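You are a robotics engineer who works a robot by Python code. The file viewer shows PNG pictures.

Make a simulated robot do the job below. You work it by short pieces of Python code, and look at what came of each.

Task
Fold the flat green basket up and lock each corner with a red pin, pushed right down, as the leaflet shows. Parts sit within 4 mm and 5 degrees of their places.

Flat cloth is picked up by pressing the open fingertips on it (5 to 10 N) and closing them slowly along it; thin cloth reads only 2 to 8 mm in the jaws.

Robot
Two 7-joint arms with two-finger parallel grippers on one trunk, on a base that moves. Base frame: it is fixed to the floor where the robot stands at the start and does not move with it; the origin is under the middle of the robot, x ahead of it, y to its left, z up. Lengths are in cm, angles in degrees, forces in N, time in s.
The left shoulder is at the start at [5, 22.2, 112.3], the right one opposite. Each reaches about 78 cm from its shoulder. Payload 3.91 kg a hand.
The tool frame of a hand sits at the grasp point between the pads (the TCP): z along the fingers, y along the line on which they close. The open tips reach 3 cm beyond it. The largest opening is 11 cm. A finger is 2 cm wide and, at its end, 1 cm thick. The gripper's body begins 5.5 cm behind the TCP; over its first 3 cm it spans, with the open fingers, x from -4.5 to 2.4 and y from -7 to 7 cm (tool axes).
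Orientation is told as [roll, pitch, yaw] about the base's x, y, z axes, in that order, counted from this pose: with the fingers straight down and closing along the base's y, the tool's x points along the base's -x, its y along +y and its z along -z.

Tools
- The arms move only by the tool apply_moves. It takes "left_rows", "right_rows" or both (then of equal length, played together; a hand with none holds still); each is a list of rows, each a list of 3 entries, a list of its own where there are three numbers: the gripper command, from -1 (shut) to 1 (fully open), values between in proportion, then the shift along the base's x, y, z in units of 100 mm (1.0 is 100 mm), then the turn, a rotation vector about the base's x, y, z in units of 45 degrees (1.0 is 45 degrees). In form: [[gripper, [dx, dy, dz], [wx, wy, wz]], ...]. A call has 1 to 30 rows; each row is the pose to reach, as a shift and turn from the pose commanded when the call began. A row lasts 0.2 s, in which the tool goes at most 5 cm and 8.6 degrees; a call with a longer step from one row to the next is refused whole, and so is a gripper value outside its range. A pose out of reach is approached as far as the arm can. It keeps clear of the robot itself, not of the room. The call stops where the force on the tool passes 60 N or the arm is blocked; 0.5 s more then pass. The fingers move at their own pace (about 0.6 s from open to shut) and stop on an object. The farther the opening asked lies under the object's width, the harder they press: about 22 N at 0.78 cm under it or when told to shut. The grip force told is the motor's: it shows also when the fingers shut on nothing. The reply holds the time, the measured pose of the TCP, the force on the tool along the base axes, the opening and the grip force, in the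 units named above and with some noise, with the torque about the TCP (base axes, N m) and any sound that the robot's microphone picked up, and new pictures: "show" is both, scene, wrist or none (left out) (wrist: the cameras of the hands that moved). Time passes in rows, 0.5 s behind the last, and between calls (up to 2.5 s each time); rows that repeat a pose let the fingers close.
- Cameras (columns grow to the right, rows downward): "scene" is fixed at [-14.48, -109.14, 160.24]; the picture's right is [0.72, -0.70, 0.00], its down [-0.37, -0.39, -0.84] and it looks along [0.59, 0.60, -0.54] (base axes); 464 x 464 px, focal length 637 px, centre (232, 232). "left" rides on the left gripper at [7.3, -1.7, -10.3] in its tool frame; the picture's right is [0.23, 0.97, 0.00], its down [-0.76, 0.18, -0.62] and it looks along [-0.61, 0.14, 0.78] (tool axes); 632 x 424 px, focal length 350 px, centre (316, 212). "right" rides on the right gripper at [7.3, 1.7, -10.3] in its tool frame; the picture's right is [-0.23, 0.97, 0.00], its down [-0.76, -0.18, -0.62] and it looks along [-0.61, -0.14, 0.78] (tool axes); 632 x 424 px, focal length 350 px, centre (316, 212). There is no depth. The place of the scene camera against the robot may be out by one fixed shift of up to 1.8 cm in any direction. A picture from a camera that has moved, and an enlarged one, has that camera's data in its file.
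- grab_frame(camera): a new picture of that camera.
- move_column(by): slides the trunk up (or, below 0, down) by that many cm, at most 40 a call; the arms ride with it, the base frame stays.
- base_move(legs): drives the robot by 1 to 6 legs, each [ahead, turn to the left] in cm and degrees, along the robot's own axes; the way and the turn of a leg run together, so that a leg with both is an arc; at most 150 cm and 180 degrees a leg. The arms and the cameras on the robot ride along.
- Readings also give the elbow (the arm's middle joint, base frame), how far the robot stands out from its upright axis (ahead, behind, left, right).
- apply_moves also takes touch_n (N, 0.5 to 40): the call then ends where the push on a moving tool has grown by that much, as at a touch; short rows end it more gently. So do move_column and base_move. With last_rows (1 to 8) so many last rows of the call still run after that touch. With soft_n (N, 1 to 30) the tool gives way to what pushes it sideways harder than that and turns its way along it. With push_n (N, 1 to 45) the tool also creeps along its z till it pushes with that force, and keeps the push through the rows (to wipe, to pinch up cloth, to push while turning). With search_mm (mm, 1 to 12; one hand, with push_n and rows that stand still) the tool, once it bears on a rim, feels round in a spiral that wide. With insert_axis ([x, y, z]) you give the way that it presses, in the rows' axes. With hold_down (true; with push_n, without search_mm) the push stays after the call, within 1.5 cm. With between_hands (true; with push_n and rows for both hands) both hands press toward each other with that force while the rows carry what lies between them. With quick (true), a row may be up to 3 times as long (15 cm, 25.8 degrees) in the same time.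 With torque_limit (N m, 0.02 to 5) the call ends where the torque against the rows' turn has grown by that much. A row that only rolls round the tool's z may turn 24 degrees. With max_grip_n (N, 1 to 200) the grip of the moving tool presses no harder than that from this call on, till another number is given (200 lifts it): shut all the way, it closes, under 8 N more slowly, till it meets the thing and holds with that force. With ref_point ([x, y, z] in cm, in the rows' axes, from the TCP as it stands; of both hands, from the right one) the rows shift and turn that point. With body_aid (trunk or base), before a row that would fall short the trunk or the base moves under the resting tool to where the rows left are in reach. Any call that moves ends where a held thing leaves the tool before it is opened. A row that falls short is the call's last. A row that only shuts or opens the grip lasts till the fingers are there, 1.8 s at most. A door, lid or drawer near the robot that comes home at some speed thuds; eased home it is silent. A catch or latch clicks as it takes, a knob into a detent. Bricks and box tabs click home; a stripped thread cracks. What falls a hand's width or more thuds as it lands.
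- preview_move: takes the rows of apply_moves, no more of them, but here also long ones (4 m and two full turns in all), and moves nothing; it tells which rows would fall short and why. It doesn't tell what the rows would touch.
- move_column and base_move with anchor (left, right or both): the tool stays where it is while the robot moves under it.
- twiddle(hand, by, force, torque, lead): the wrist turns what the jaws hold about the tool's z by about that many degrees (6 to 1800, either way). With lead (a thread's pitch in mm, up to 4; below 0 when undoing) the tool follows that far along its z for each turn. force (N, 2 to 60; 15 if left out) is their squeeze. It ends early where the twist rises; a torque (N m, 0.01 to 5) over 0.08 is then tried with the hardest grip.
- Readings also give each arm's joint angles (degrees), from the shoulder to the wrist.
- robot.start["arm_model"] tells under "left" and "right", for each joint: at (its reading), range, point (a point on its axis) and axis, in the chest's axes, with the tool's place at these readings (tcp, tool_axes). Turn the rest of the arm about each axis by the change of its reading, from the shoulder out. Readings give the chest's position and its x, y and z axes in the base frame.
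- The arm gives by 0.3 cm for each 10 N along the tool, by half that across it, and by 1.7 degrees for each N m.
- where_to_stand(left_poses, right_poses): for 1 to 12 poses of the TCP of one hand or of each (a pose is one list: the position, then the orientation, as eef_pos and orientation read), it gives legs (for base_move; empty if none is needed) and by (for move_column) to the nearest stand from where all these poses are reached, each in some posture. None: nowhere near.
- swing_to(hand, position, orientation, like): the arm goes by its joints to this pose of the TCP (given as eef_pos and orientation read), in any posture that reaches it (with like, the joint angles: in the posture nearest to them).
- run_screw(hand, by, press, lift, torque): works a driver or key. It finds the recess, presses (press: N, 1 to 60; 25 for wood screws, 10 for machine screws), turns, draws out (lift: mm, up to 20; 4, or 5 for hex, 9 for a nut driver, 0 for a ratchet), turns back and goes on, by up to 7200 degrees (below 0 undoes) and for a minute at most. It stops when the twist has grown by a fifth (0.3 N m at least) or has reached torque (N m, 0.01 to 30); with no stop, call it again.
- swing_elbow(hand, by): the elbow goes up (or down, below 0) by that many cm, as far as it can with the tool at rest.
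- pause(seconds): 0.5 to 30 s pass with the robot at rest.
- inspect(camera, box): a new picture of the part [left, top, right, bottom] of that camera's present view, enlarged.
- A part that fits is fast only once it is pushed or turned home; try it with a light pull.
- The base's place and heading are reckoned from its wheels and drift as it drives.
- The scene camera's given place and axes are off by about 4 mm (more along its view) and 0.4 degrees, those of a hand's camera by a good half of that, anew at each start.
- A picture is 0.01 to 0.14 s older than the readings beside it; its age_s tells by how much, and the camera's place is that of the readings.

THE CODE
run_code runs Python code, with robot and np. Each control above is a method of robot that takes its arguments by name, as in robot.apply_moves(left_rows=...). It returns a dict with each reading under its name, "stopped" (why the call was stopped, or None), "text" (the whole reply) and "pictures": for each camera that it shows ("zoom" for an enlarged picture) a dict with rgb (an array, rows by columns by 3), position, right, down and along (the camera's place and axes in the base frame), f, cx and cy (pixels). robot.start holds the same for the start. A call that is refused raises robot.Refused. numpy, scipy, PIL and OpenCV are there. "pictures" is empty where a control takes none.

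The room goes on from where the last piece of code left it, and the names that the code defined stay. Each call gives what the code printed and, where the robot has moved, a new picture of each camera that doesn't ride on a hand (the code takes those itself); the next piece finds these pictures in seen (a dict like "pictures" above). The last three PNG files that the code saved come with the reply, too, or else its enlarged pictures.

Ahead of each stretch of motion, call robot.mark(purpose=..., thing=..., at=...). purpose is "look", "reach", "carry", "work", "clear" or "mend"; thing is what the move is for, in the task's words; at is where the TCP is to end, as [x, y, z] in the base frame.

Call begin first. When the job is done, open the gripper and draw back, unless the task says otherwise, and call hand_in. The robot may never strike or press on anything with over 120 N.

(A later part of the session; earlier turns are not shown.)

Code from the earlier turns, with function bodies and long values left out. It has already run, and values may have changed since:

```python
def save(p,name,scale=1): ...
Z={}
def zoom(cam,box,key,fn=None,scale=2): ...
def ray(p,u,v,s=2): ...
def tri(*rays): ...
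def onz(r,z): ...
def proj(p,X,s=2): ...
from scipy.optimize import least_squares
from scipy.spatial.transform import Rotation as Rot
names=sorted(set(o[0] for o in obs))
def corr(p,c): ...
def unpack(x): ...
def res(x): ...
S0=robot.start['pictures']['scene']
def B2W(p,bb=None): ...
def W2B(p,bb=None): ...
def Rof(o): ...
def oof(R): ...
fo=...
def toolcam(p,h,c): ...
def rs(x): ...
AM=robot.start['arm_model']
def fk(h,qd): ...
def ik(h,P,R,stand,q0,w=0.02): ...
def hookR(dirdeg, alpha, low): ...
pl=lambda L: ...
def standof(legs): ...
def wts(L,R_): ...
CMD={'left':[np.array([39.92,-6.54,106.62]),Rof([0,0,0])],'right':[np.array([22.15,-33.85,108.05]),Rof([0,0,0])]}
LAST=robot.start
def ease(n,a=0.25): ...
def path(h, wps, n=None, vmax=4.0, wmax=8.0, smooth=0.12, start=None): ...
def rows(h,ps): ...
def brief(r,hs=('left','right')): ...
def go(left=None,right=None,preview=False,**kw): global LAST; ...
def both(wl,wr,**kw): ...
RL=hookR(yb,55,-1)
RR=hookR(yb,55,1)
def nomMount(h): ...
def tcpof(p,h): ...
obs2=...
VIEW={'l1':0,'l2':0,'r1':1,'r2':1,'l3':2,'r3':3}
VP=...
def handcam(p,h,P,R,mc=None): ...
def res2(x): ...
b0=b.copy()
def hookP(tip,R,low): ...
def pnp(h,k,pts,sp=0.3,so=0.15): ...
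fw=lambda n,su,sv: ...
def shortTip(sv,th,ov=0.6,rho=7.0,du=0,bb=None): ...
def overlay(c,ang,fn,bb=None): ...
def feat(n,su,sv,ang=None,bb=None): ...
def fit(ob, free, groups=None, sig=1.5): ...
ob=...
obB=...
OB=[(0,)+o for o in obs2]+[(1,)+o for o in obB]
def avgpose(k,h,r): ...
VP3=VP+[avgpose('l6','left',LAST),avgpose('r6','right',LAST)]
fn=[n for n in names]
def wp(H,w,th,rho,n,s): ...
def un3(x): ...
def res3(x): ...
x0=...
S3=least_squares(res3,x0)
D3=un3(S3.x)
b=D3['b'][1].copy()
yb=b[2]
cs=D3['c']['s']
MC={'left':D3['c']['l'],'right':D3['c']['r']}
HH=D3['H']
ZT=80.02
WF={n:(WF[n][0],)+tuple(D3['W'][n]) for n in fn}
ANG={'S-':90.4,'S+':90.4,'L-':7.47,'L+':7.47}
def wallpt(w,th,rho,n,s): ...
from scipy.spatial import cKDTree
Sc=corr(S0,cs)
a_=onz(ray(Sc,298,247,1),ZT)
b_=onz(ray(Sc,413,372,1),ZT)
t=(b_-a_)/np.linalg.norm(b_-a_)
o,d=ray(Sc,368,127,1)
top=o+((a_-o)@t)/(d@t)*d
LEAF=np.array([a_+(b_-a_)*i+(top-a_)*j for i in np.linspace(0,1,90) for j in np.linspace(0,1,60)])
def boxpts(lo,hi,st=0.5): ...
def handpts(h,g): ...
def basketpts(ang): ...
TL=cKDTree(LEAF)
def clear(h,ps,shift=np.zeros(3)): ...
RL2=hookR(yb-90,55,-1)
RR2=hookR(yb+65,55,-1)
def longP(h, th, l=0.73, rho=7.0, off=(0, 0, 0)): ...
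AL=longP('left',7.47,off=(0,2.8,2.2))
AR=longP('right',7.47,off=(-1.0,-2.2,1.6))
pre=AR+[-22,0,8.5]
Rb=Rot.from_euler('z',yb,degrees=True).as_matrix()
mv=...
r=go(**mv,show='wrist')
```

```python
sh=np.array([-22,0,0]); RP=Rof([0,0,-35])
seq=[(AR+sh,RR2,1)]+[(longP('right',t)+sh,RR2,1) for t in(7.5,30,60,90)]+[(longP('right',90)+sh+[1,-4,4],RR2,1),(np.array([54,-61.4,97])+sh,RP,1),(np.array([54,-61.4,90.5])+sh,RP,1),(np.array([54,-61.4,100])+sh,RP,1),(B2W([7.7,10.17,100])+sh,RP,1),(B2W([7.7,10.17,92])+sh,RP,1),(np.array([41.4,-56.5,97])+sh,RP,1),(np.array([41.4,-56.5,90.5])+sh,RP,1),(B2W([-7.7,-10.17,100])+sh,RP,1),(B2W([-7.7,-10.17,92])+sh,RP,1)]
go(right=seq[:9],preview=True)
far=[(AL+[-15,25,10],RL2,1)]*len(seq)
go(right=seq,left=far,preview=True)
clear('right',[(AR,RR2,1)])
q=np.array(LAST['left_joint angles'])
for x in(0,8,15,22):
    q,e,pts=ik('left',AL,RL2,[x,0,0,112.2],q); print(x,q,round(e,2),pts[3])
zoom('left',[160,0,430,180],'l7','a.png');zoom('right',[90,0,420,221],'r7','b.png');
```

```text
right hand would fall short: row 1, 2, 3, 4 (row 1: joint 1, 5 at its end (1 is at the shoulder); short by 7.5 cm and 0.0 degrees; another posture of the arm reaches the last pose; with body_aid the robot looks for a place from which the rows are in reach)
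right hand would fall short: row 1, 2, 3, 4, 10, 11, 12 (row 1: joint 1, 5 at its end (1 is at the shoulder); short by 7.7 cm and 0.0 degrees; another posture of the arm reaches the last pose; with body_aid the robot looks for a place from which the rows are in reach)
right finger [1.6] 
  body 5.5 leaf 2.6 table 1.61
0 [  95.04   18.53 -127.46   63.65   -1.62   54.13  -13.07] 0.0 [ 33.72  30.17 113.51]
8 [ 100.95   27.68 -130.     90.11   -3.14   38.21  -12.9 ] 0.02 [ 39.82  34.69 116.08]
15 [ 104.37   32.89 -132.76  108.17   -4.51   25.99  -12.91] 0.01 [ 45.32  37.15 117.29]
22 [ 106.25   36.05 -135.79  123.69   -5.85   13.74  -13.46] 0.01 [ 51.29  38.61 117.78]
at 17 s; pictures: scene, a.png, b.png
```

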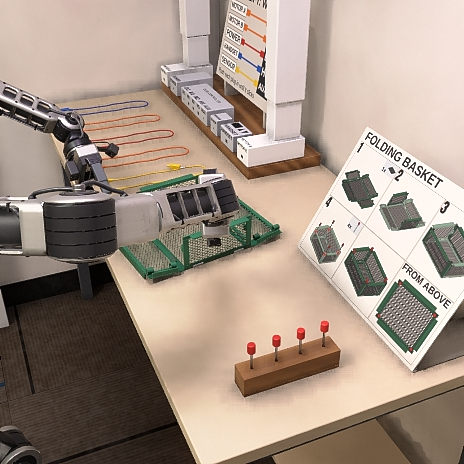

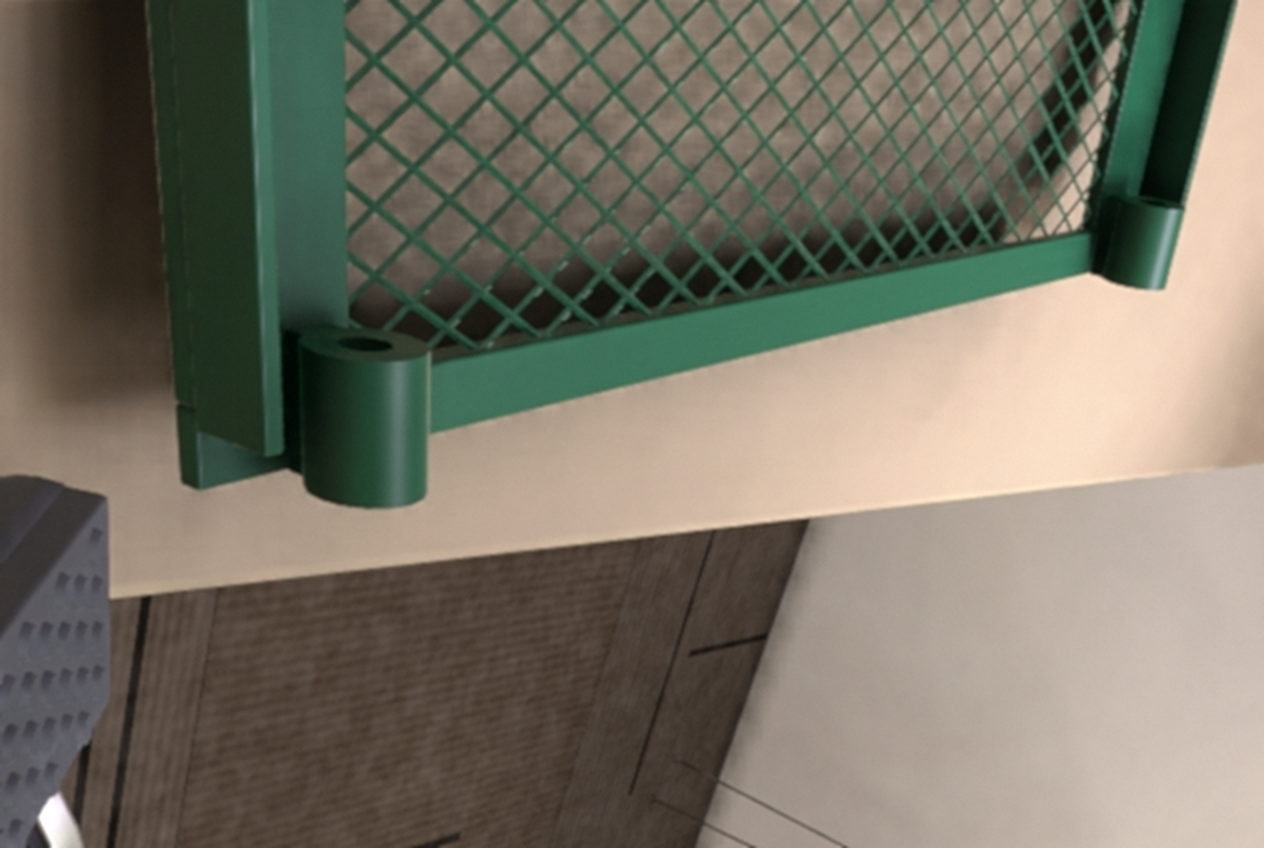

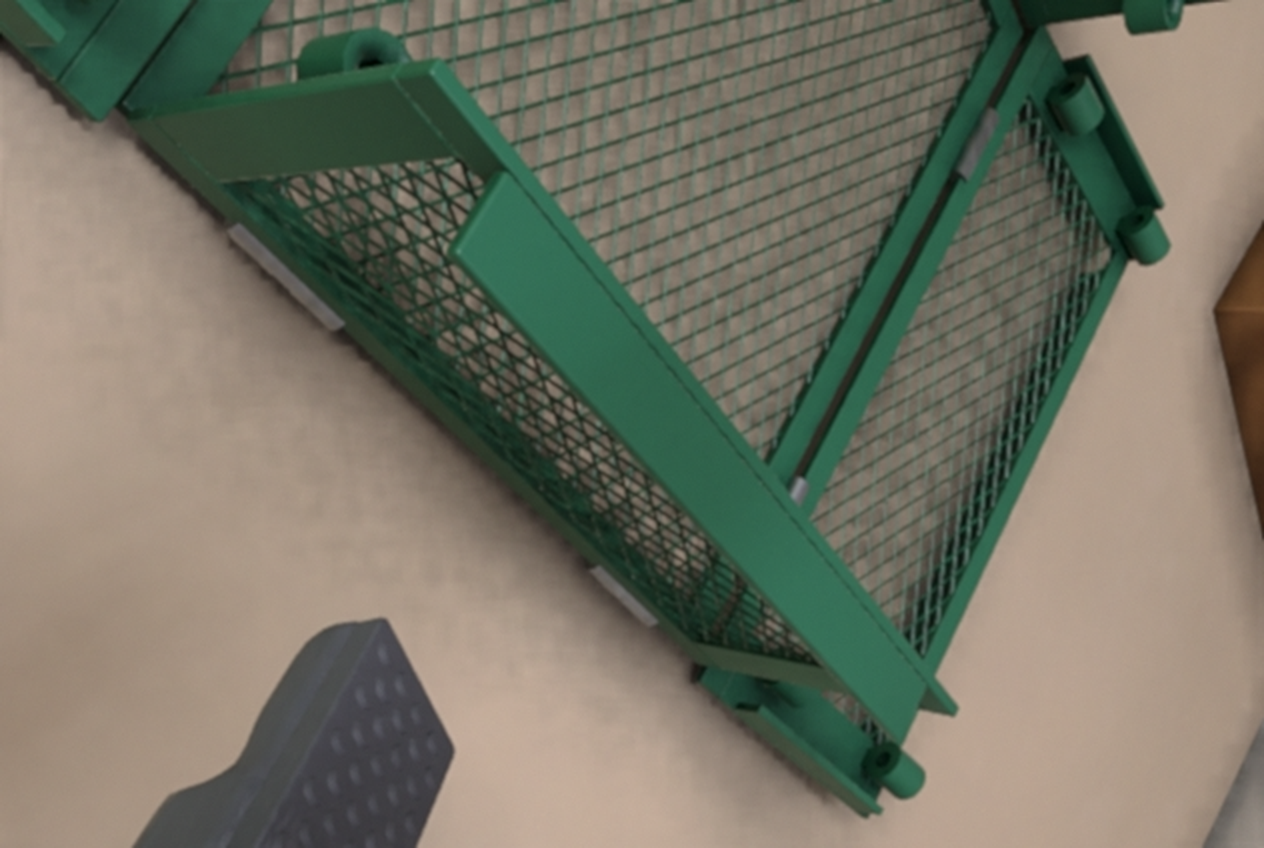

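```python
lo,hi=np.array(AM['right']['range']).T
def manifold(h,P,R,st,q,sg,n=40,step=6):
    out=[]; prev=None
    Rb_=Rot.from_euler('z',st[2],degrees=True).as_matrix(); Pc=Rb_.T@(P-[st[0],st[1],st[3]]); Rc_=Rb_.T@R
    def f(q):
        p,r,_=fk(h,q); return np.r_[p-Pc,Rot.from_matrix(r@Rc_.T).as_rotvec()*57.3]
    def J(q): return np.array([(f(q+np.eye(7)[i]*.01)-f(q))/.01 for i in range(7)]).T
    for i in range(n):
        for k in range(3): q=q-np.linalg.pinv(J(q))@f(q)
        out.append((q.copy(),fk(h,q)[2][3]+[0,0,st[3]]))
        nv=np.linalg.svd(J(q))[2][-1]
        nv=nv*np.sign(nv@prev) if prev is not None else nv*np.sign(nv[0])*sg
        prev=nv; q=q+nv*step
    return out
q0=np.array(LAST['right_joint angles'])
np.set_printoptions(precision=1,linewidth=160)
for q,e in manifold('right',pre,RR2,[0,0,0,112.2],q0,1,26,12): print(q,e)
st=[22,0,0,112.2]
tg=[(AR,RR2),(longP('right',7.5),RR2),(longP('right',90),RR2),(np.array([54,-61.4,90.5]),RP),(np.array([41.4,-56.5,90.5]),RP)]+[(B2W([a*7.7,c*10.17,z]),RP) for a,c,z in[(1,1,99),(1,1,91),(-1,1,91),(1,-1,91),(-1,-1,99)]]
for qq in ([90,25,-100,85,20,45,170],[90,25,-100,85,20,45,-170],[90,25,-100,85,160,-45,0]):
    print()
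    q=np.array(qq,float)
    for P,R in [(pre+[22,0,0],RR2)]+tg:
        q,e,pts=ik('right',P,R,st,q); print(P,q,round(e,2),pts[3])
np.set_printoptions(precision=2)
```

```text
[-67.7 117.4  49.3  81.1 160.5 -39.2  14.4] [ 19.4 -48.  116.7]
[-63.4 119.4  42.1  81.1 167.4 -38.4   9.9] [ 19.8 -47.5 118. ]
[-59.7 121.7  35.4  81.1 174.8 -37.9   5. ] [ 20.2 -46.9 119.2]
[-56.6 124.3  29.1  81.1 182.5 -37.8  -0.2] [ 20.7 -46.2 120.4]
[-54.2 127.2  23.2  81.1 190.6 -38.2  -5.6] [ 21.2 -45.4 121.6]
[-52.3 130.4  17.6  81.1 198.9 -39.1 -11.1] [ 21.8 -44.5 122.8]
[-50.9 133.9  12.3  81.1 207.2 -40.5 -16.4] [ 22.5 -43.4 123.9]
[-50.  137.7   7.   81.1 215.6 -42.6 -21.6] [ 23.3 -42.1 124.9]
[-49.6 141.9   1.8  81.1 223.8 -45.4 -26.3] [ 24.2 -40.6 125.9]
[-49.7 146.3  -3.5  81.1 232.  -48.8 -30.5] [ 25.1 -38.8 126.7]
[-50.3 151.1  -8.9  81.1 239.8 -52.8 -34.1] [ 26.2 -36.9 127.2]
[-51.4 156.  -14.5  81.1 247.3 -57.5 -36.9] [ 27.3 -34.8 127.5]
[-53.1 161.  -20.2  81.1 254.5 -62.6 -38.9] [ 28.5 -32.6 127.5]
[-55.3 166.  -26.1  81.1 261.4 -68.1 -40.2] [ 29.6 -30.3 127. ]
[-58.1 170.8 -32.1  81.1 268.1 -73.7 -40.8] [ 30.7 -28.  126.2]
[-61.3 175.3 -38.4  81.1 274.5 -79.4 -40.6] [ 31.7 -25.9 125. ]
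[-64.9 179.4 -44.8  81.1 280.8 -85.  -39.9] [ 32.5 -23.9 123.5]
[-68.9 183.  -51.4  81.1 287.1 -90.4 -38.5] [ 33.3 -22.2 121.7]
[-73.3 186.1 -58.1  81.1 293.5 -95.6 -36.6] [ 33.8 -20.8 119.8]
[ -77.9  188.6  -64.9   81.1  299.9 -100.4  -34.2] [ 34.2 -19.6 117.6]
[ -82.6  190.4  -71.7   81.1  306.4 -104.7  -31.3] [ 34.5 -18.7 115.4]
[ -87.5  191.7  -78.6   81.1  313.2 -108.6  -27.9] [ 34.5 -18.1 113.1]
[ -92.3  192.3  -85.3   81.1  320.1 -112.   -24.1] [ 34.5 -17.8 110.9]
[ -97.1  192.5  -91.9   81.1  327.3 -114.8  -19.9] [ 34.3 -17.8 108.6]
[-101.7  192.   -98.4   81.1  334.6 -117.1  -15.3] [ 34.  -17.9 106.5]
[-106.2  191.1 -104.6   81.1  342.1 -118.8  -10.4] [ 33.5 -18.4 104.4]

[ 78.  -31.4  97.2] [ 114.9   57.8 -144.    78.2    7.8   38.6  169. ] 10.21 [ 43.  -46.8 117.8]
[ 78.  -31.4  88.7] [ 106.    55.1 -143.3   76.1    9.7   35.1  166.6] 0.01 [ 44.7 -46.  115.6]
[ 79.5 -29.5  87.1] [ 101.1   51.3 -140.1   73.1   12.1   33.6  165.3] 0.0 [ 46.5 -44.7 114.5]
[ 72.9 -28.1  93.4] [ 114.9   64.8 -144.    95.     2.8   25.8  169. ] 8.12 [ 40.2 -48.6 116.5]
[ 54.  -61.4  90.5] [ 114.8   74.3 -144.    41.8  -57.4   82.4  169. ] 23.77 [ 36.  -50.6 114.6]
[ 41.4 -56.5  90.5] [ -5.9 137.4 -60.8 108.9 -26.   32.8 169. ] 0.15 [ 30.1 -43.6 132.7]
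[74.8 -7.1 99. ] [-63.  144.   65.9  97.3 110.  -70.3  90.2] 28.77 [ 49.8 -38.2 122.9]
[74.8 -7.1 91. ] [-63.  144.   55.3 101.5 108.  -58.   90.8] 33.7 [ 49.8 -38.4 122.6]
[59.8 -3.8 91. ] [-63.  144.   60.1 122.2 101.7 -60.  113.3] 23.68 [ 49.8 -38.3 122.7]
[ 70.5 -27.   91. ] [-63.  137.8  45.2  91.2 111.1 -65.3  71.5] 0.04 [ 48.1 -41.2 121.4]
[ 55.5 -23.7  99. ] [-40.2 122.3  45.8 128.4 109.7 -75.9  93.3] 0.03 [ 39.1 -46.6 124.4]

[ 78.  -31.4  97.2] [ 113.    62.3 -131.8   81.1  -18.5   39.1 -166.2] 0.04 [ 41.5 -47.9 116.9]
[ 78.  -31.4  88.7] [  83.4   63.2 -105.2   76.2  -28.3   37.4 -169. ] 0.08 [ 42.  -47.9 109.9]
[ 79.5 -29.5  87.1] [  79.8   58.9 -102.6   73.1  -28.8   35.7 -169. ] 0.01 [ 43.7 -46.7 108.7]
[ 72.9 -28.1  93.4] [  92.1   73.3 -107.5   97.7  -44.4   32.  -149.5] 0.04 [ 37.4 -50.2 112. ]
[ 54.  -61.4  90.5] [  92.7   94.2  -97.6   79.3  -89.3   85.1 -160. ] 0.02 [ 26.8 -52.  111.9]
[ 41.4 -56.5  90.5] [  91.1  120.4  -95.7  109.   -92.1   85.7 -156.3] 0.02 [ 13.6 -48.9 111.8]
[74.8 -7.1 99. ] [ 97.9  16.5 -91.6  69.2 -83.2  93.3 -92.3] 0.05 [ 55.8 -28.8 116.1]
[74.8 -7.1 91. ] [ 90.5  16.8 -95.2  70.2 -87.9  85.4 -91.7] 0.0 [ 56.1 -28.9 112.3]
[59.8 -3.8 91. ] [ 91.4  23.3 -95.7 108.  -90.4  84.7 -60.4] 0.03 [ 55.1 -32.2 112.7]
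[ 70.5 -27.   91. ] [  91.5   50.7  -96.2   91.2  -89.2   84.9 -104.6] 0.02 [ 47.4 -44.  112.5]
[ 55.5 -23.7  99. ] [102.1  65.4 -90.6 128.4 -79.6  95.  -81.6] 0.02 [ 40.9 -48.4 115.2]

[ 78.  -31.4  97.2] [ 101.4   65.6 -114.1   81.1  147.8  -41.7   22.5] 0.03 [ 40.8 -48.6 114.2]
[ 78.  -31.4  88.7] [  86.4   62.7 -109.8   76.1  155.4  -36.8    8.6] 0.02 [ 42.2 -47.8 110.6]
[ 79.5 -29.5  87.1] [  83.6   58.3 -108.8   73.1  156.9  -34.8    7.6] 0.0 [ 44.1 -46.5 109.6]
[ 72.9 -28.1  93.4] [  98.7   72.5 -115.7   97.7  140.1  -30.5   27.4] 0.04 [ 37.7 -50.1 113. ]
[ 54.  -61.4  90.5] [  99.7   94.3 -104.    79.3   90.1  -85.7   20. ] 0.03 [ 26.8 -52.  111.7]
[ 41.4 -56.5  90.5] [ 97.1 120.8 -98.6 109.   85.8 -88.9  23.5] 0.02 [ 13.6 -48.8 110.2]
[74.8 -7.1 99. ] [ 98.4  16.5 -92.6  69.1  97.6 -92.7  87.6] 0.05 [ 55.8 -28.7 116.4]
[74.8 -7.1 91. ] [ 91.   16.7 -96.2  70.2  92.9 -84.8  88.3] 0.0 [ 56.1 -28.9 112.5]
[59.8 -3.8 91. ] [ 92.2  23.2 -96.7 108.   90.2 -83.9 119.6] 0.03 [ 55.1 -32.1 113.1]
[ 70.5 -27.   91. ] [ 92.3  50.7 -97.4  91.2  91.4 -84.4  75.4] 0.02 [ 47.4 -44.  112.8]
[ 55.5 -23.7  99. ] [103.2  65.4 -91.9 128.4 100.6 -94.5  98.3] 0.02 [ 40.9 -48.4 115.4]
at 17 s; pictures: none, as the robot has not moved
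```

```python
for dz in (10,13):
    sh=np.array([-22,0,dz])
    sr=[(pre+[0,0,dz],RR2,1),(AR+sh,RR2,1)]+[(longP('right',t)+sh+[0,0,-0.7],RR2,1) for t in(7.5,30,60,92)]
    sl=[(AL+sh,RL2,1),(AL+sh,RL2,1)]+[(longP('left',t)+sh,RL2,1) for t in(7.5,30,60,92)]
    go(right=sr,left=sl,preview=True)
    q=q0.copy()
    for P,R,g in sr:
        q,e,pts=ik('right',P,R,[0,0,0,112.2],q); print(np.round(q),round(e,2),np.round(pts[3]-sh))
```

```text
right hand would fall short: row 3 (row 3: joint 1, 5 at its end (1 is at the shoulder); short by 1.2 cm and 0.0 degrees; another posture of the arm reaches the last pose; with body_aid the robot looks for a place from which the rows are in reach)
[-53. 119.  47.  81. 155. -48.  27.] 0.01 [ 40. -48. 111.]
[-63. 118.  46.  82. 161. -40.  16.] 0.55 [ 41. -48. 108.]
[-63. 121.  43.  84. 161. -34.  18.] 5.46 [ 42. -47. 108.]
[-63. 120.  46.  83. 161. -37.  18.] 0.56 [ 42. -47. 108.]
[-54. 117.  42.  90. 156. -37.  24.] 0.01 [ 40. -48. 109.]
[-44. 111.  36. 100. 149. -35.  32.] 0.02 [ 37. -50. 110.]
every row is in reach
[-49. 120.  47.  79. 155. -51.  30.] 0.01 [ 40. -47. 109.]
[-60. 117.  48.  82. 157. -43.  21.] 0.01 [ 41. -48. 105.]
[-63. 121.  46.  81. 161. -38.  19.] 1.38 [ 43. -47. 106.]
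[-59. 121.  45.  83. 160. -40.  22.] 0.0 [ 42. -47. 106.]
[-50. 117.  41.  90. 155. -40.  28.] 0.01 [ 39. -48. 108.]
[-40. 112.  36. 100. 148. -38.  36.] 0.02 [ 36. -49. 108.]
at 17 s; pictures: scene
```

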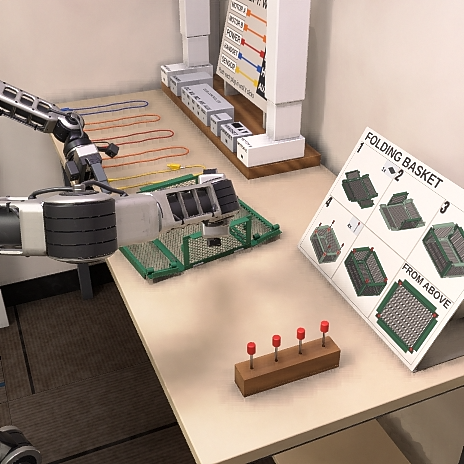

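```python
def sync(r,hs=('left','right')):
    global LAST
    LAST=r
    for h in hs: CMD[h]=[np.array(r[h+'_eef_pos']),Rof(r[h+'_orientation'])]
    brief(r); print(r['robot x, y, heading'],r['chest position'])
robot.mark(purpose='reach',thing='far long wall of the green basket',at=AR.tolist())
r=robot.move_column(by=-14,anchor='both'); sync(r)
ok=(r['stopped'] is None) and r['right_eef_pos'][2]>96.5 and r['left_eef_pos'][2]>88.6
if ok:
    r=robot.base_move(legs=[[22,0]],anchor='left'); sync(r); print(r['text'])
    save(robot.grab_frame(camera='left')['pictures']['left'],'a.png',2); save(robot.grab_frame(camera='right')['pictures']['right'],'b.png',2)
```

```text
t 19.5 stopped: None {}
  left [51.56, 0.79, 89.25] [54.9, -0.1, 167.8] cmd [51.56  0.79 89.25] [ 54.9  -0.1 167.8] F [0.4, 0.3, 0.0] M [-0.02, 0.01, -0.01] op 11.0 0.1 
     q [112.2, 20.9, -127.5, 69.8, 0.2, 59.8, -1.5] elb [31.54, 31.37, 107.57]
  right [56.04, -31.32, 97.21] [54.9, -0.2, -37.3] cmd [ 56.04 -31.32  97.21] [ 54.9  -0.2 -37.3] F [0.1, 0.0, -0.5] M [0.01, 0.02, 0.02] op 11.0 0.0 
     q [-46.7, 120.8, 44.1, 78.8, 156.4, -50.8, 30.1] elb [17.86, -47.36, 108.79]
[0.02, 0.18, -0.1] [-0.15, 0.06, 98.62]
t 24.3 stopped: None {}
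  left [52.22, 0.62, 89.28] [55.0, 0.0, 167.7] cmd [52.22  0.62 89.28] [ 55.    0.  167.7] F [1.0, -0.2, -0.4] M [0.0, 0.0, -0.05] op 11.0 0.0 
     q [132.4, 39.3, -132.8, 129.3, -3.4, 25.6, 6.6] elb [46.33, 39.83, 113.15]
  right [78.49, -31.75, 97.18] [54.8, -0.1, -37.4] cmd [ 78.49 -31.75  97.18] [ 54.8  -0.1 -37.4] F [-0.6, -0.1, 0.3] M [0.05, -0.01, 0.01] op 11.0 0.0 
     q [-46.4, 120.9, 44.1, 78.6, 156.4, -51.2, 30.4] elb [40.2, -47.69, 108.41]
[22.4, -0.14, -0.5] [22.47, -0.2, 98.23]
time_s: 24.3
left_eef_pos: [52.22, 0.62, 89.28]
left_orientation: [55.0, 0.0, 167.7]
left_ft_force: [1.0, -0.2, -0.4]
left_moment: [0.0, 0.0, -0.05]
left_opening: 11.0
left_grasp_force: 0.0
left_joint angles: [132.4, 39.3, -132.8, 129.3, -3.4, 25.6, 6.6]
left_elbow: [46.33, 39.83, 113.15]
right_eef_pos: [78.49, -31.75, 97.18]
right_orientation: [54.8, -0.1, -37.4]
right_ft_force: [-0.6, -0.1, 0.3]
right_moment: [0.05, -0.01, 0.01]
right_opening: 11.0
right_grasp_force: 0.0
right_joint angles: [-46.4, 120.9, 44.1, 78.6, 156.4, -51.2, 30.4]
right_elbow: [40.2, -47.69, 108.41]
trunk travel left (down, up): [-22.4, 25.9]
robot x, y, heading: [22.4, -0.14, -0.5]
stands out: [60.6, 29.3, 47.1, 53.8]
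chest position: [22.47, -0.2, 98.23]
chest axes: [[1.0, -0.0034, -0.0004], [0.0034, 1.0, 0.0], [0.0004, 0.0, 1.0]]
at 24 s; pictures: scene, a.png, b.png
```

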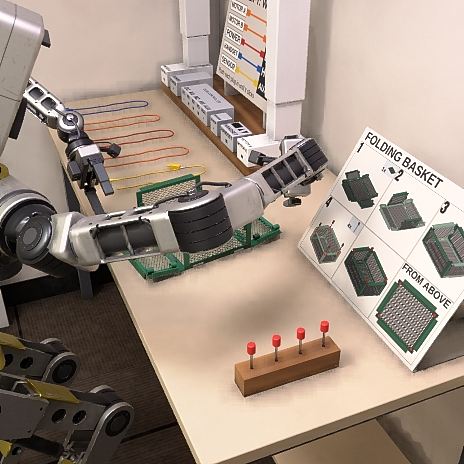

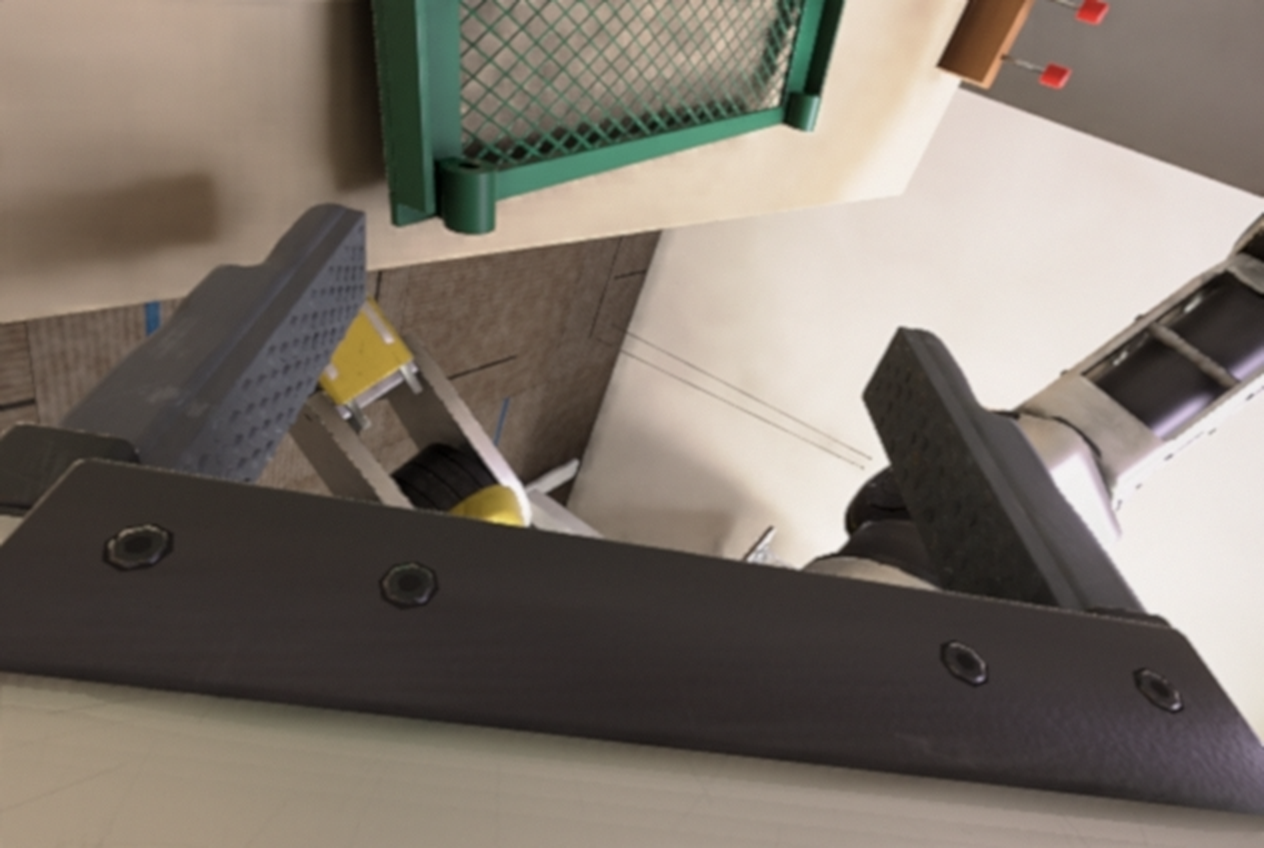

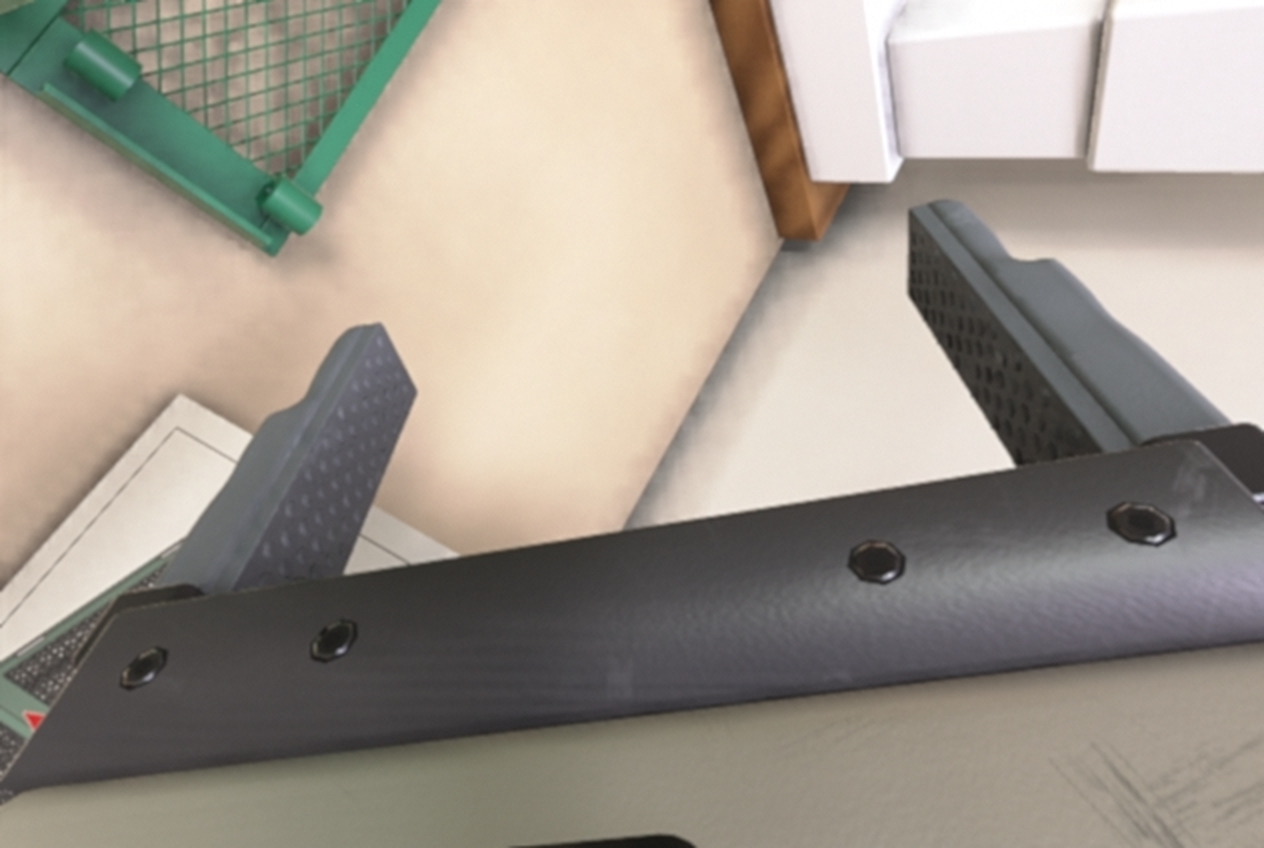

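```python
zoom('left',[160,0,430,180],'l8','a.png');zoom('right',[0,0,310,208],'r8','b.png');zoom('scene',[55,120,135,200],'s14','c.png');
for k,h,L in(('l8','left',[('Lo',-1,1),('K1i',-1,1),('K1i',-1,-1)]),('l7','left',[('Lo',-1,1),('K1i',-1,1),('K1i',-1,-1)]),('r8','right',[('Lo',1,-1),('K1i',1,-1)])):
    P,R=tcpof(Z[k],h); c=handcam(Z[k],h,P,R); print(k,P,oof(R),[proj(c,feat(*f)) for f in L])
```

```text
l8 [52.13  0.34 89.21] [ 54.99  -0.02 167.7 ] [array([169.91, 543.48]), array([337.51, 397.63]), array([1137.02,  229.97])]
l7 [51.47  0.77 89.24] [ 54.96   0.13 167.7 ] [array([192.23, 466.92]), array([362.18, 318.02]), array([1156.18,  187.76])]
r8 [ 78.57 -31.59  97.33] [ 54.9   -0.07 -37.48] [array([523.51, 523.08]), array([508.97, 383.29])]
at 24 s; pictures: a.png, b.png, c.png
```

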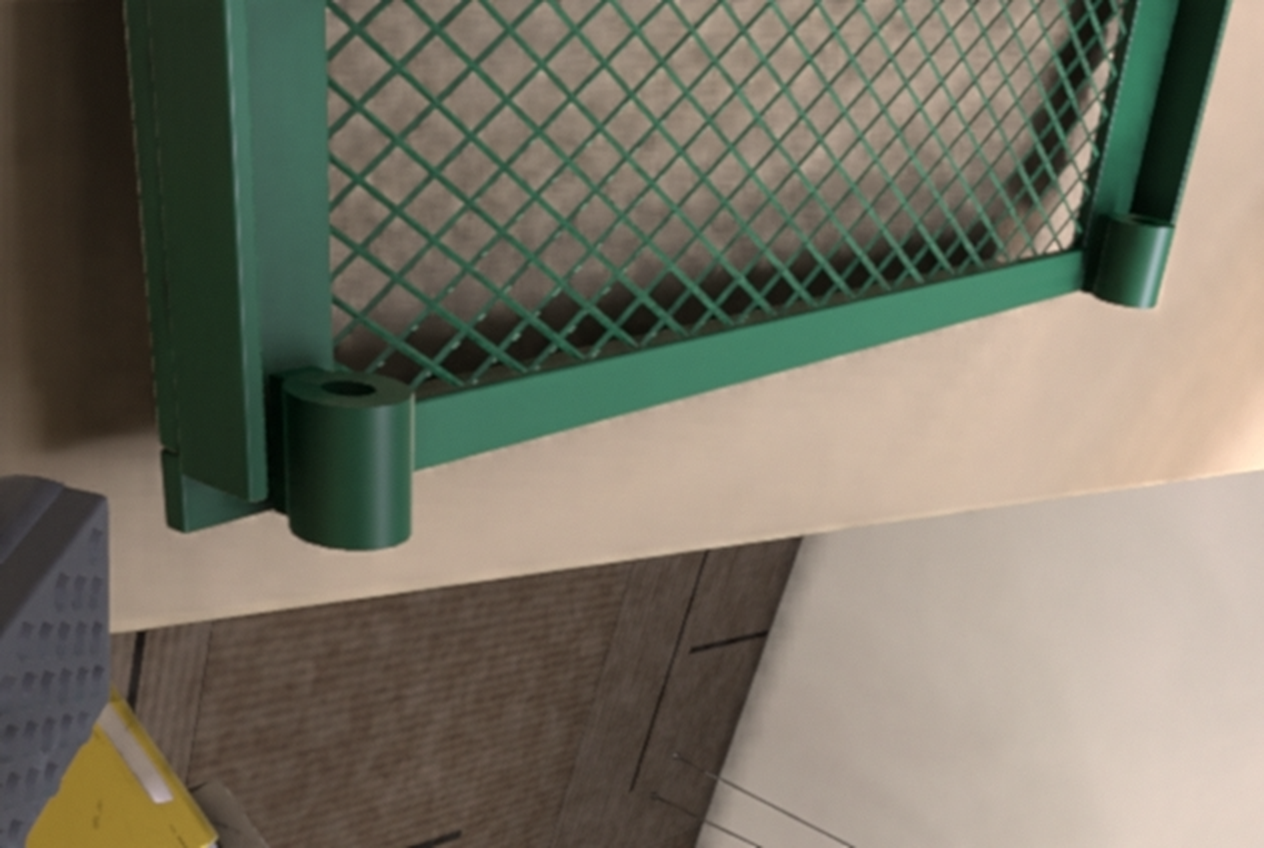

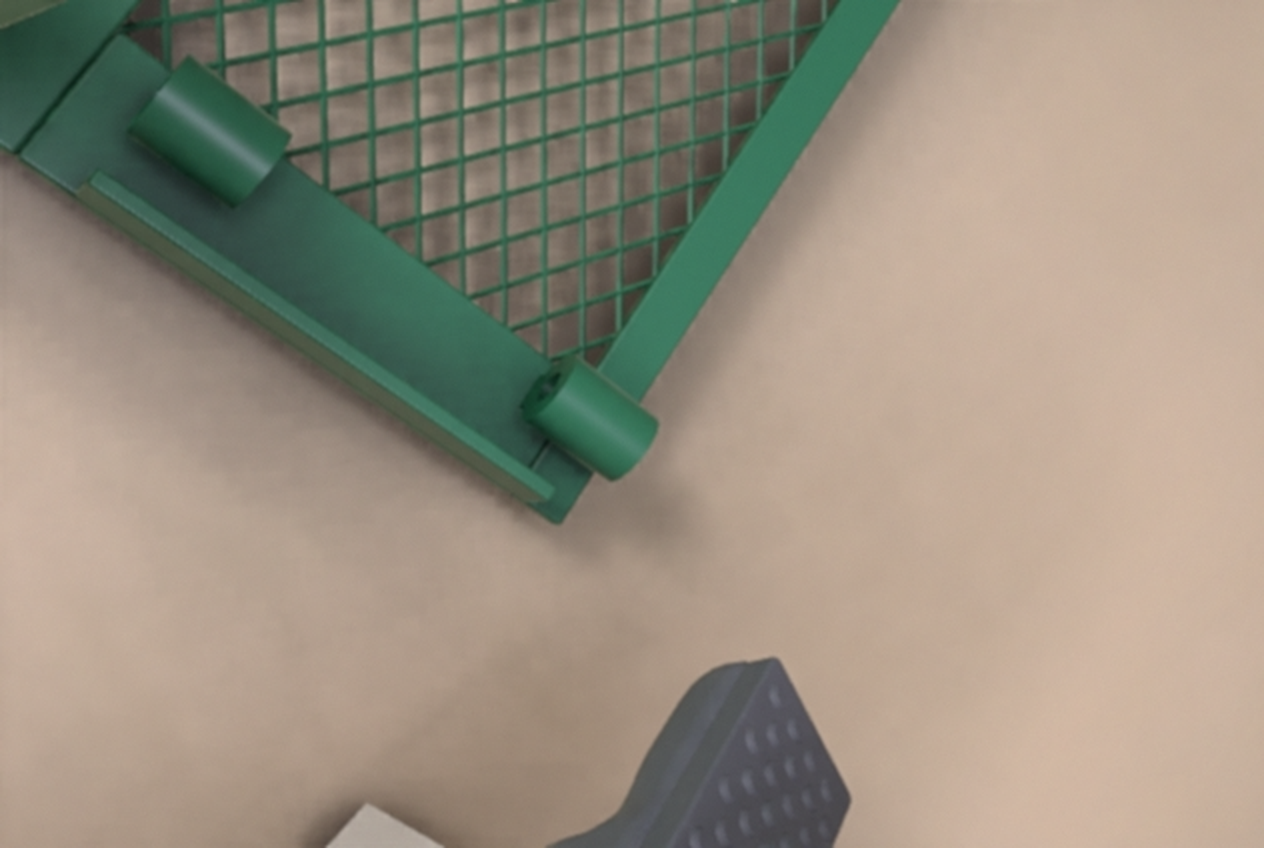

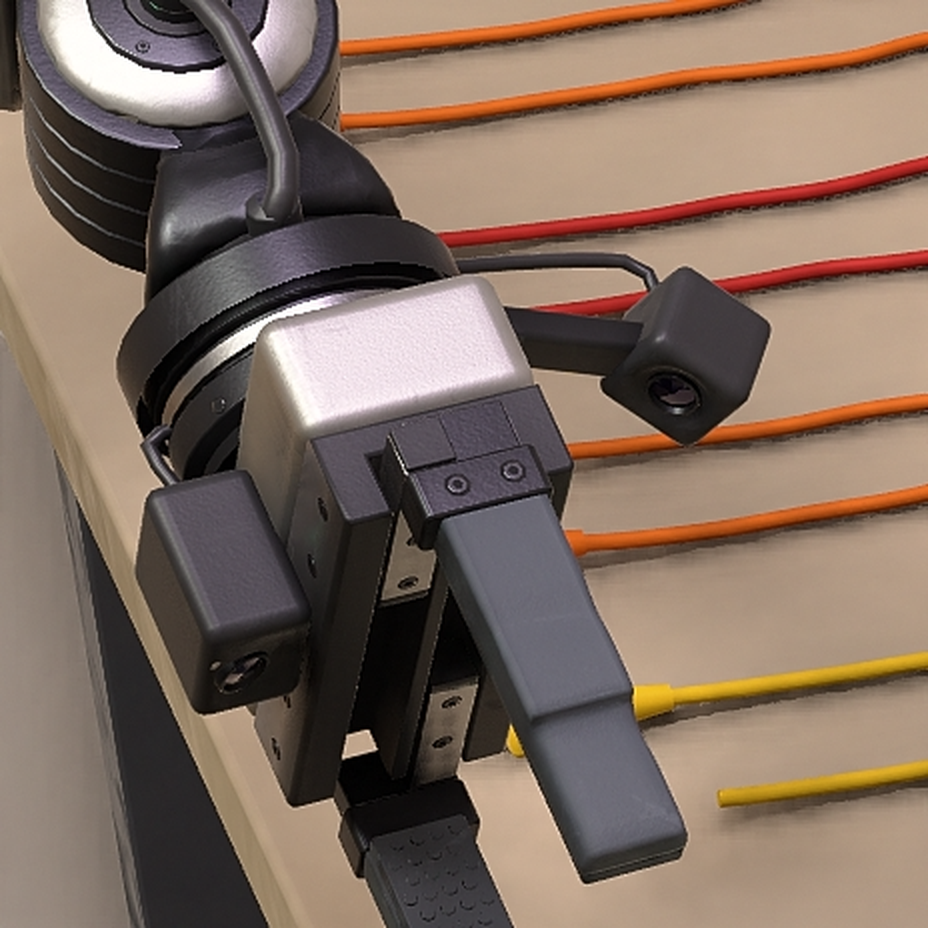

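```python
def pnp2(h,pts,sc=(),sp=(0.4,0.4,0.12),so=(0.12,0.12,0.3)):
    P,R=tcpof(Z[pts[0][0]],h); P=(P+LAST[h+'_eef_pos'])/2; R=Rot.from_matrix([R,Rof(LAST[h+'_orientation'])]).mean().as_matrix()
    def f(e):
        P1,R1=P+e[:3],Rot.from_rotvec(np.radians(e[3:])).as_matrix()@R
        o=[(proj(handcam(Z[k],h,P1,R1),X)-[u,v])/2 for k,X,u,v in pts]+[(proj(corr(Z[k],cs),P1+R1@t)-[u,v])/2.5 for k,t,u,v in sc]
        return np.r_[np.concatenate(o),e[:3]/sp,e[3:]/so]
    s=least_squares(f,np.zeros(6)); print(h,'true-reading',s.x,'res',np.round(s.fun[:-6],1))
    return P+s.x[:3],Rot.from_rotvec(np.radians(s.x[3:])).as_matrix()@R
Pl,Rl=pnp2('left',[('l8',feat('Lo',-1,1),185,532),('l8',feat('K1i',-1,1),349,388),('l8',feat('K1i',-1,-1),1143,220)],[('s14',[.97,5.54,2.97],684,857),('s14',[-.97,5.54,2.97],585,884)])
Pr,Rr=pnp2('right',[('r8',feat('Lo',1,-1),560,524),('r8',feat('K1i',1,-1),550,386),('r8',feat('Li',1,-1),-22,128)][:2])
print(Pl,Pr,W2B(Pl+Rl@[.97,-5.54,2.97]),W2B(Pr+Rr@[.97,-5.54,2.97]))
print(W2B(onz(ray(handcam(Z['r8'],'right',Pr,Rr),367,803),ZT+.2)))
```

```text
left true-reading [-0.09  0.03 -0.05 -0.03 -0.02 -0.2 ] res [-0.7  0.4  0.7 -0.6  0.2  0.2 -0.1 -0.2  0.5 -0.3]
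right true-reading [-0.43 -0.12 -0.02 -0.01  0.01  0.06] res [ 0.4 -0.2 -0.5  0.1]
[52.08  0.51 89.19] [ 78.11 -31.79  97.23] [-15.17  13.51  82.95] [ 14.93 -13.57  90.99]
[ 17.03 -16.63  80.22]
at 24 s; pictures: none, as the robot has not moved
```

```python
CMD['left']=[Pl,Rl]; CMD['right']=[Pr,Rr]
mv=both([(longP('left',7.47,off=(0,1.5,0.5)),RL2,1)],[(longP('right',7.47,off=(-0.5,-1.5,0.5)),RR2,1)],vmax=1.8)
clear('left',mv['left']);clear('right',mv['right']); go(**mv,preview=True)
robot.mark(purpose='reach',thing='long walls of the green basket',at=longP('right',7.47).tolist())
r=go(**mv)
zoom('left',[160,0,430,180],'l9','a.png');zoom('right',[100,0,410,208],'r9','b.png');zoom('scene',[75,165,155,245],'s15','c.png');
```

```text
left finger [1.8, 1.7, 1.5, 1.4, 1.2, 1.1, 0.9, 0.9] 
  body 7.5 leaf 41.2 table 0.51
right finger [7.0, 5.6, 4.3, 3.1, 2.0, 1.2, 1.0, 0.9] 
  body 4.2 leaf 2.1 table 0.51
every row is in reach
t 26.3 stopped: None {}
  left [51.65, -0.39, 87.75] [55.0, 0.1, 168.0] cmd [51.5  -0.44 87.58] [ 55.     0.   167.79] F [0.0, 0.5, -0.4] M [0.0, -0.01, 0.01] op 11.0 0.1 
     q [129.5, 37.6, -132.4, 130.4, -3.7, 21.3, 5.8] elb [47.37, 38.9, 112.56]
  right [78.98, -30.69, 87.55] [54.9, -0.2, -37.5] cmd [ 78.69 -30.87  87.58] [ 55.     0.   -37.21] F [-0.2, -0.5, 0.9] M [0.0, -0.02, -0.02] op 11.0 0.0 
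     q [-61.2, 118.6, 48.7, 82.0, 156.6, -41.2, 22.4] elb [41.29, -47.92, 104.48]
at 26 s; pictures: scene, a.png, b.png, c.png
```

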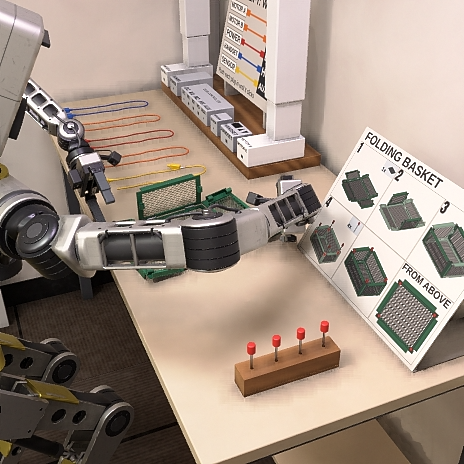

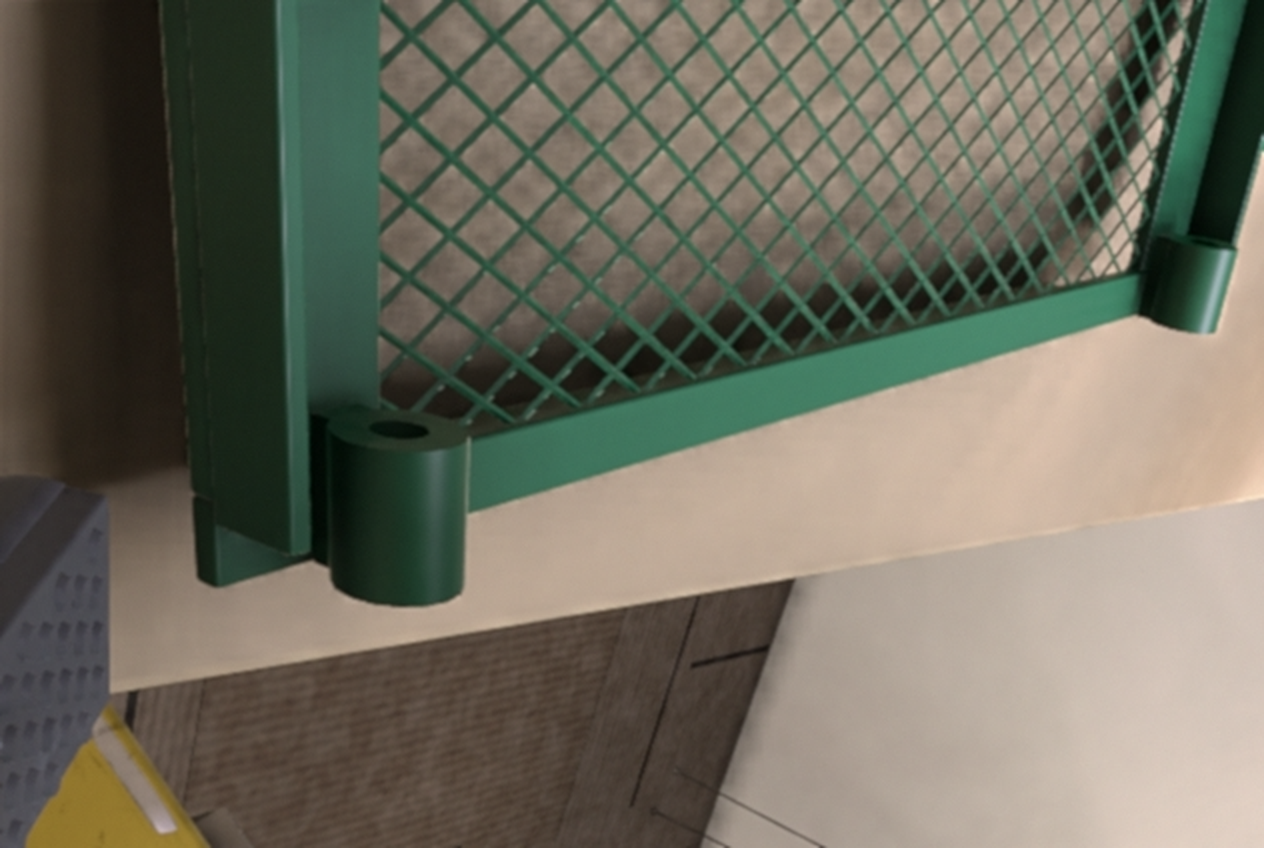

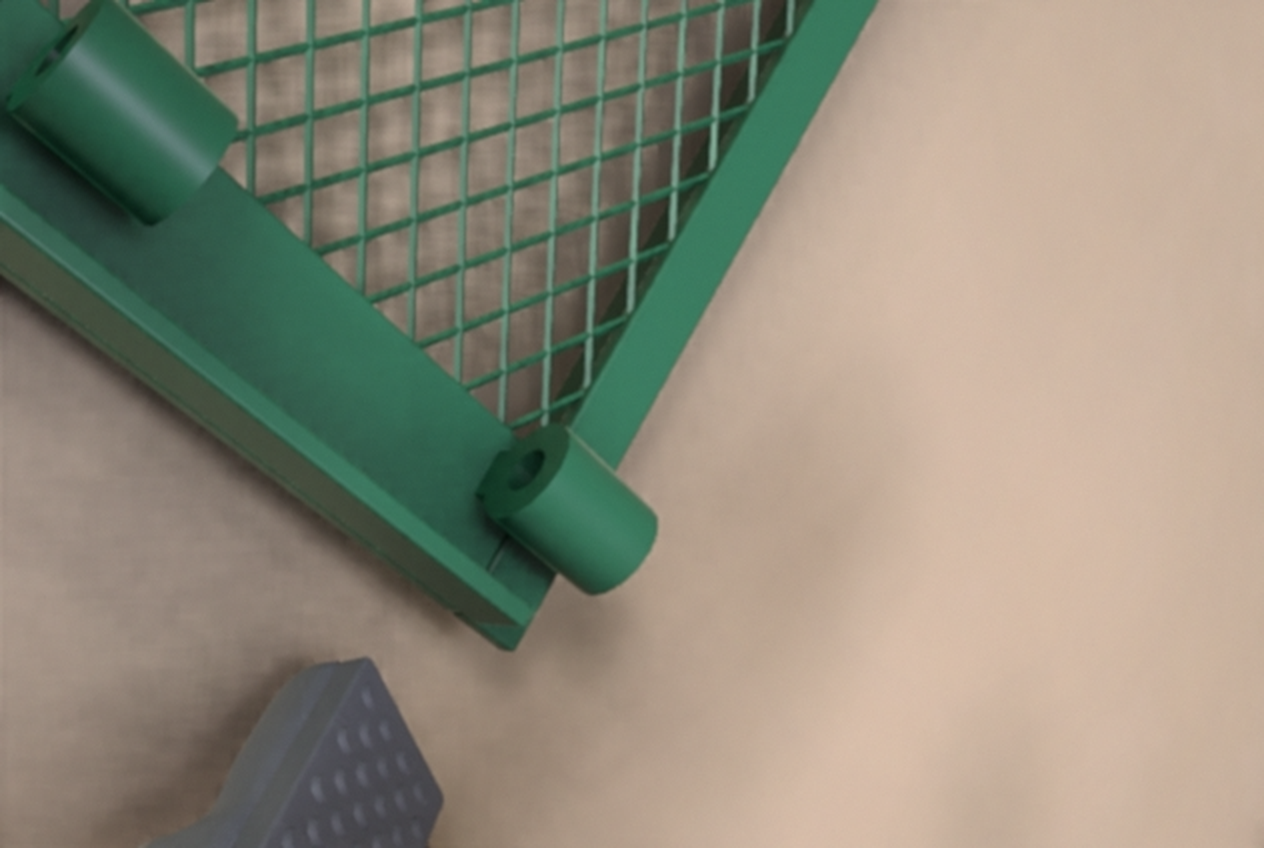

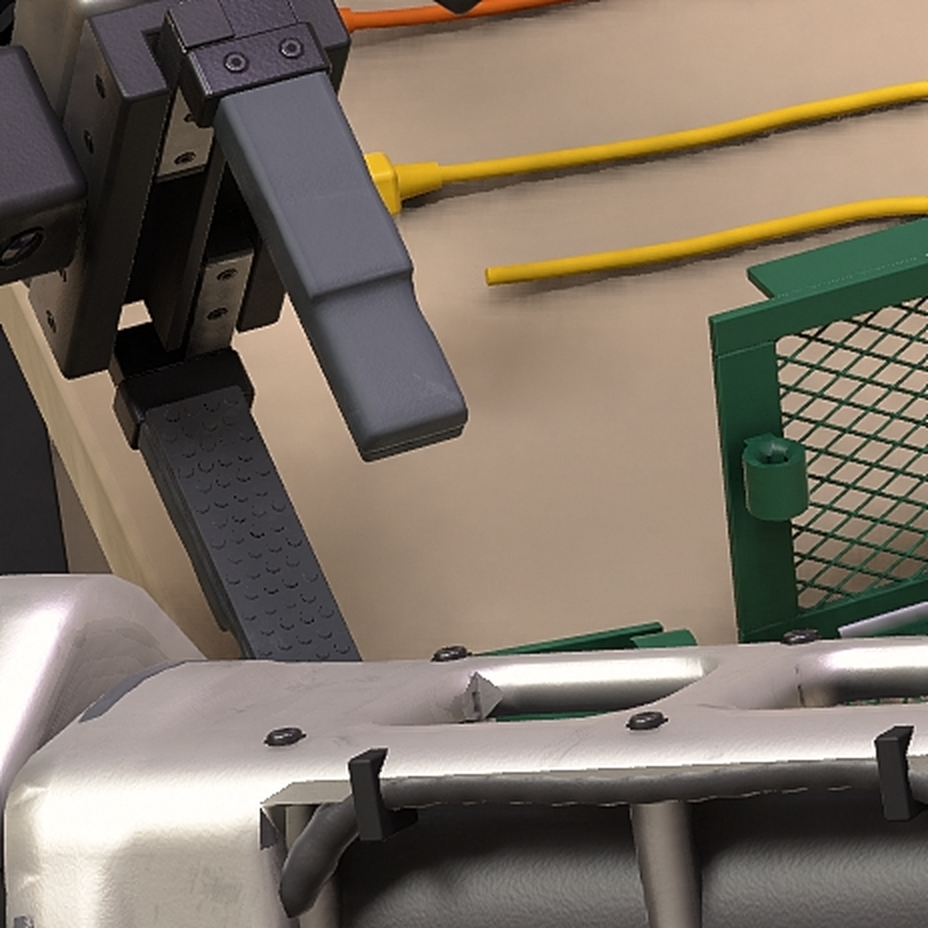

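```python
Pl,Rl=pnp2('left',[('l9',feat('Lo',-1,1),217,586),('l9',feat('K1i',-1,1),399,430),('l9',feat('K1i',-1,-1),1205,243)],[('s15',[.97,5.54,2.97],463,434),('s15',[-.97,5.54,2.97],365,462)])
Pr,Rr=pnp2('right',[('r9',feat('Lo',1,-1),513,650),('r9',feat('K1i',1,-1),527,469),('r9',feat('K3i',1,-1),57,52)])
print(Pl-CMD['left'][0],Pr-CMD['right'][0],proj(corr(Z['s15'],cs),feat('So',-1,1)))
if max(np.abs(Pl-CMD['left'][0]).max(),np.abs(Pr-CMD['right'][0]).max())<0.3:
    CMD['left']=[Pl,Rl]; CMD['right']=[Pr,Rr]
    mv=both([(longP('left',7.47,off=(0,1.0,0.02)),RL2,1),(longP('left',7.47,off=(0,0,0.01)),RL2,1)],[(longP('right',7.47,off=(-0.3,-1.0,0.02)),RR2,1),(longP('right',7.47,off=(0,0,0.01)),RR2,1)],vmax=0.6)
    r=go(**mv)
    zoom('left',[160,0,430,180],'l10','a.png');zoom('right',[100,0,410,208],'r10','b.png');zoom('scene',[75,165,155,245],'s16','c.png');
```

```text
left true-reading [-0.11  0.06  0.04 -0.02 -0.02 -0.13] res [-0.5  0.7  0.7 -0.8  0.1  0.1  0.1 -0.1  0.5 -0.1]
right true-reading [-0.42 -0.09 -0.04 -0.    0.01 -0.13] res [ 0.2  0.2 -0.6  0.1  0.3 -0.2]
[-0.01  0.07  0.07] [-0.09  0.02 -0.03] [715.47 321.8 ]
t 27.8 stopped: None {}
  left [51.21, -1.88, 87.17] [54.8, 0.0, 167.7] cmd [51.19 -1.9  87.09] [ 55.     0.   167.79] F [0.3, -0.5, -0.5] M [0.02, 0.0, 0.01] op 11.0 0.1 
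     q [127.2, 34.4, -130.5, 129.9, -3.3, 18.6, 6.0] elb [48.47, 37.7, 112.59]
  right [79.99, -29.45, 87.11] [54.9, -0.1, -36.9] cmd [ 79.49 -29.51  87.09] [ 55.     0.   -37.21] F [-0.2, 0.0, -0.3] M [-0.02, 0.04, -0.02] op 11.0 0.2 
     q [-63.5, 121.4, 49.9, 80.4, 158.0, -40.2, 21.8] elb [42.7, -46.84, 104.35]
at 28 s; pictures: scene, a.png, b.png, c.png
```

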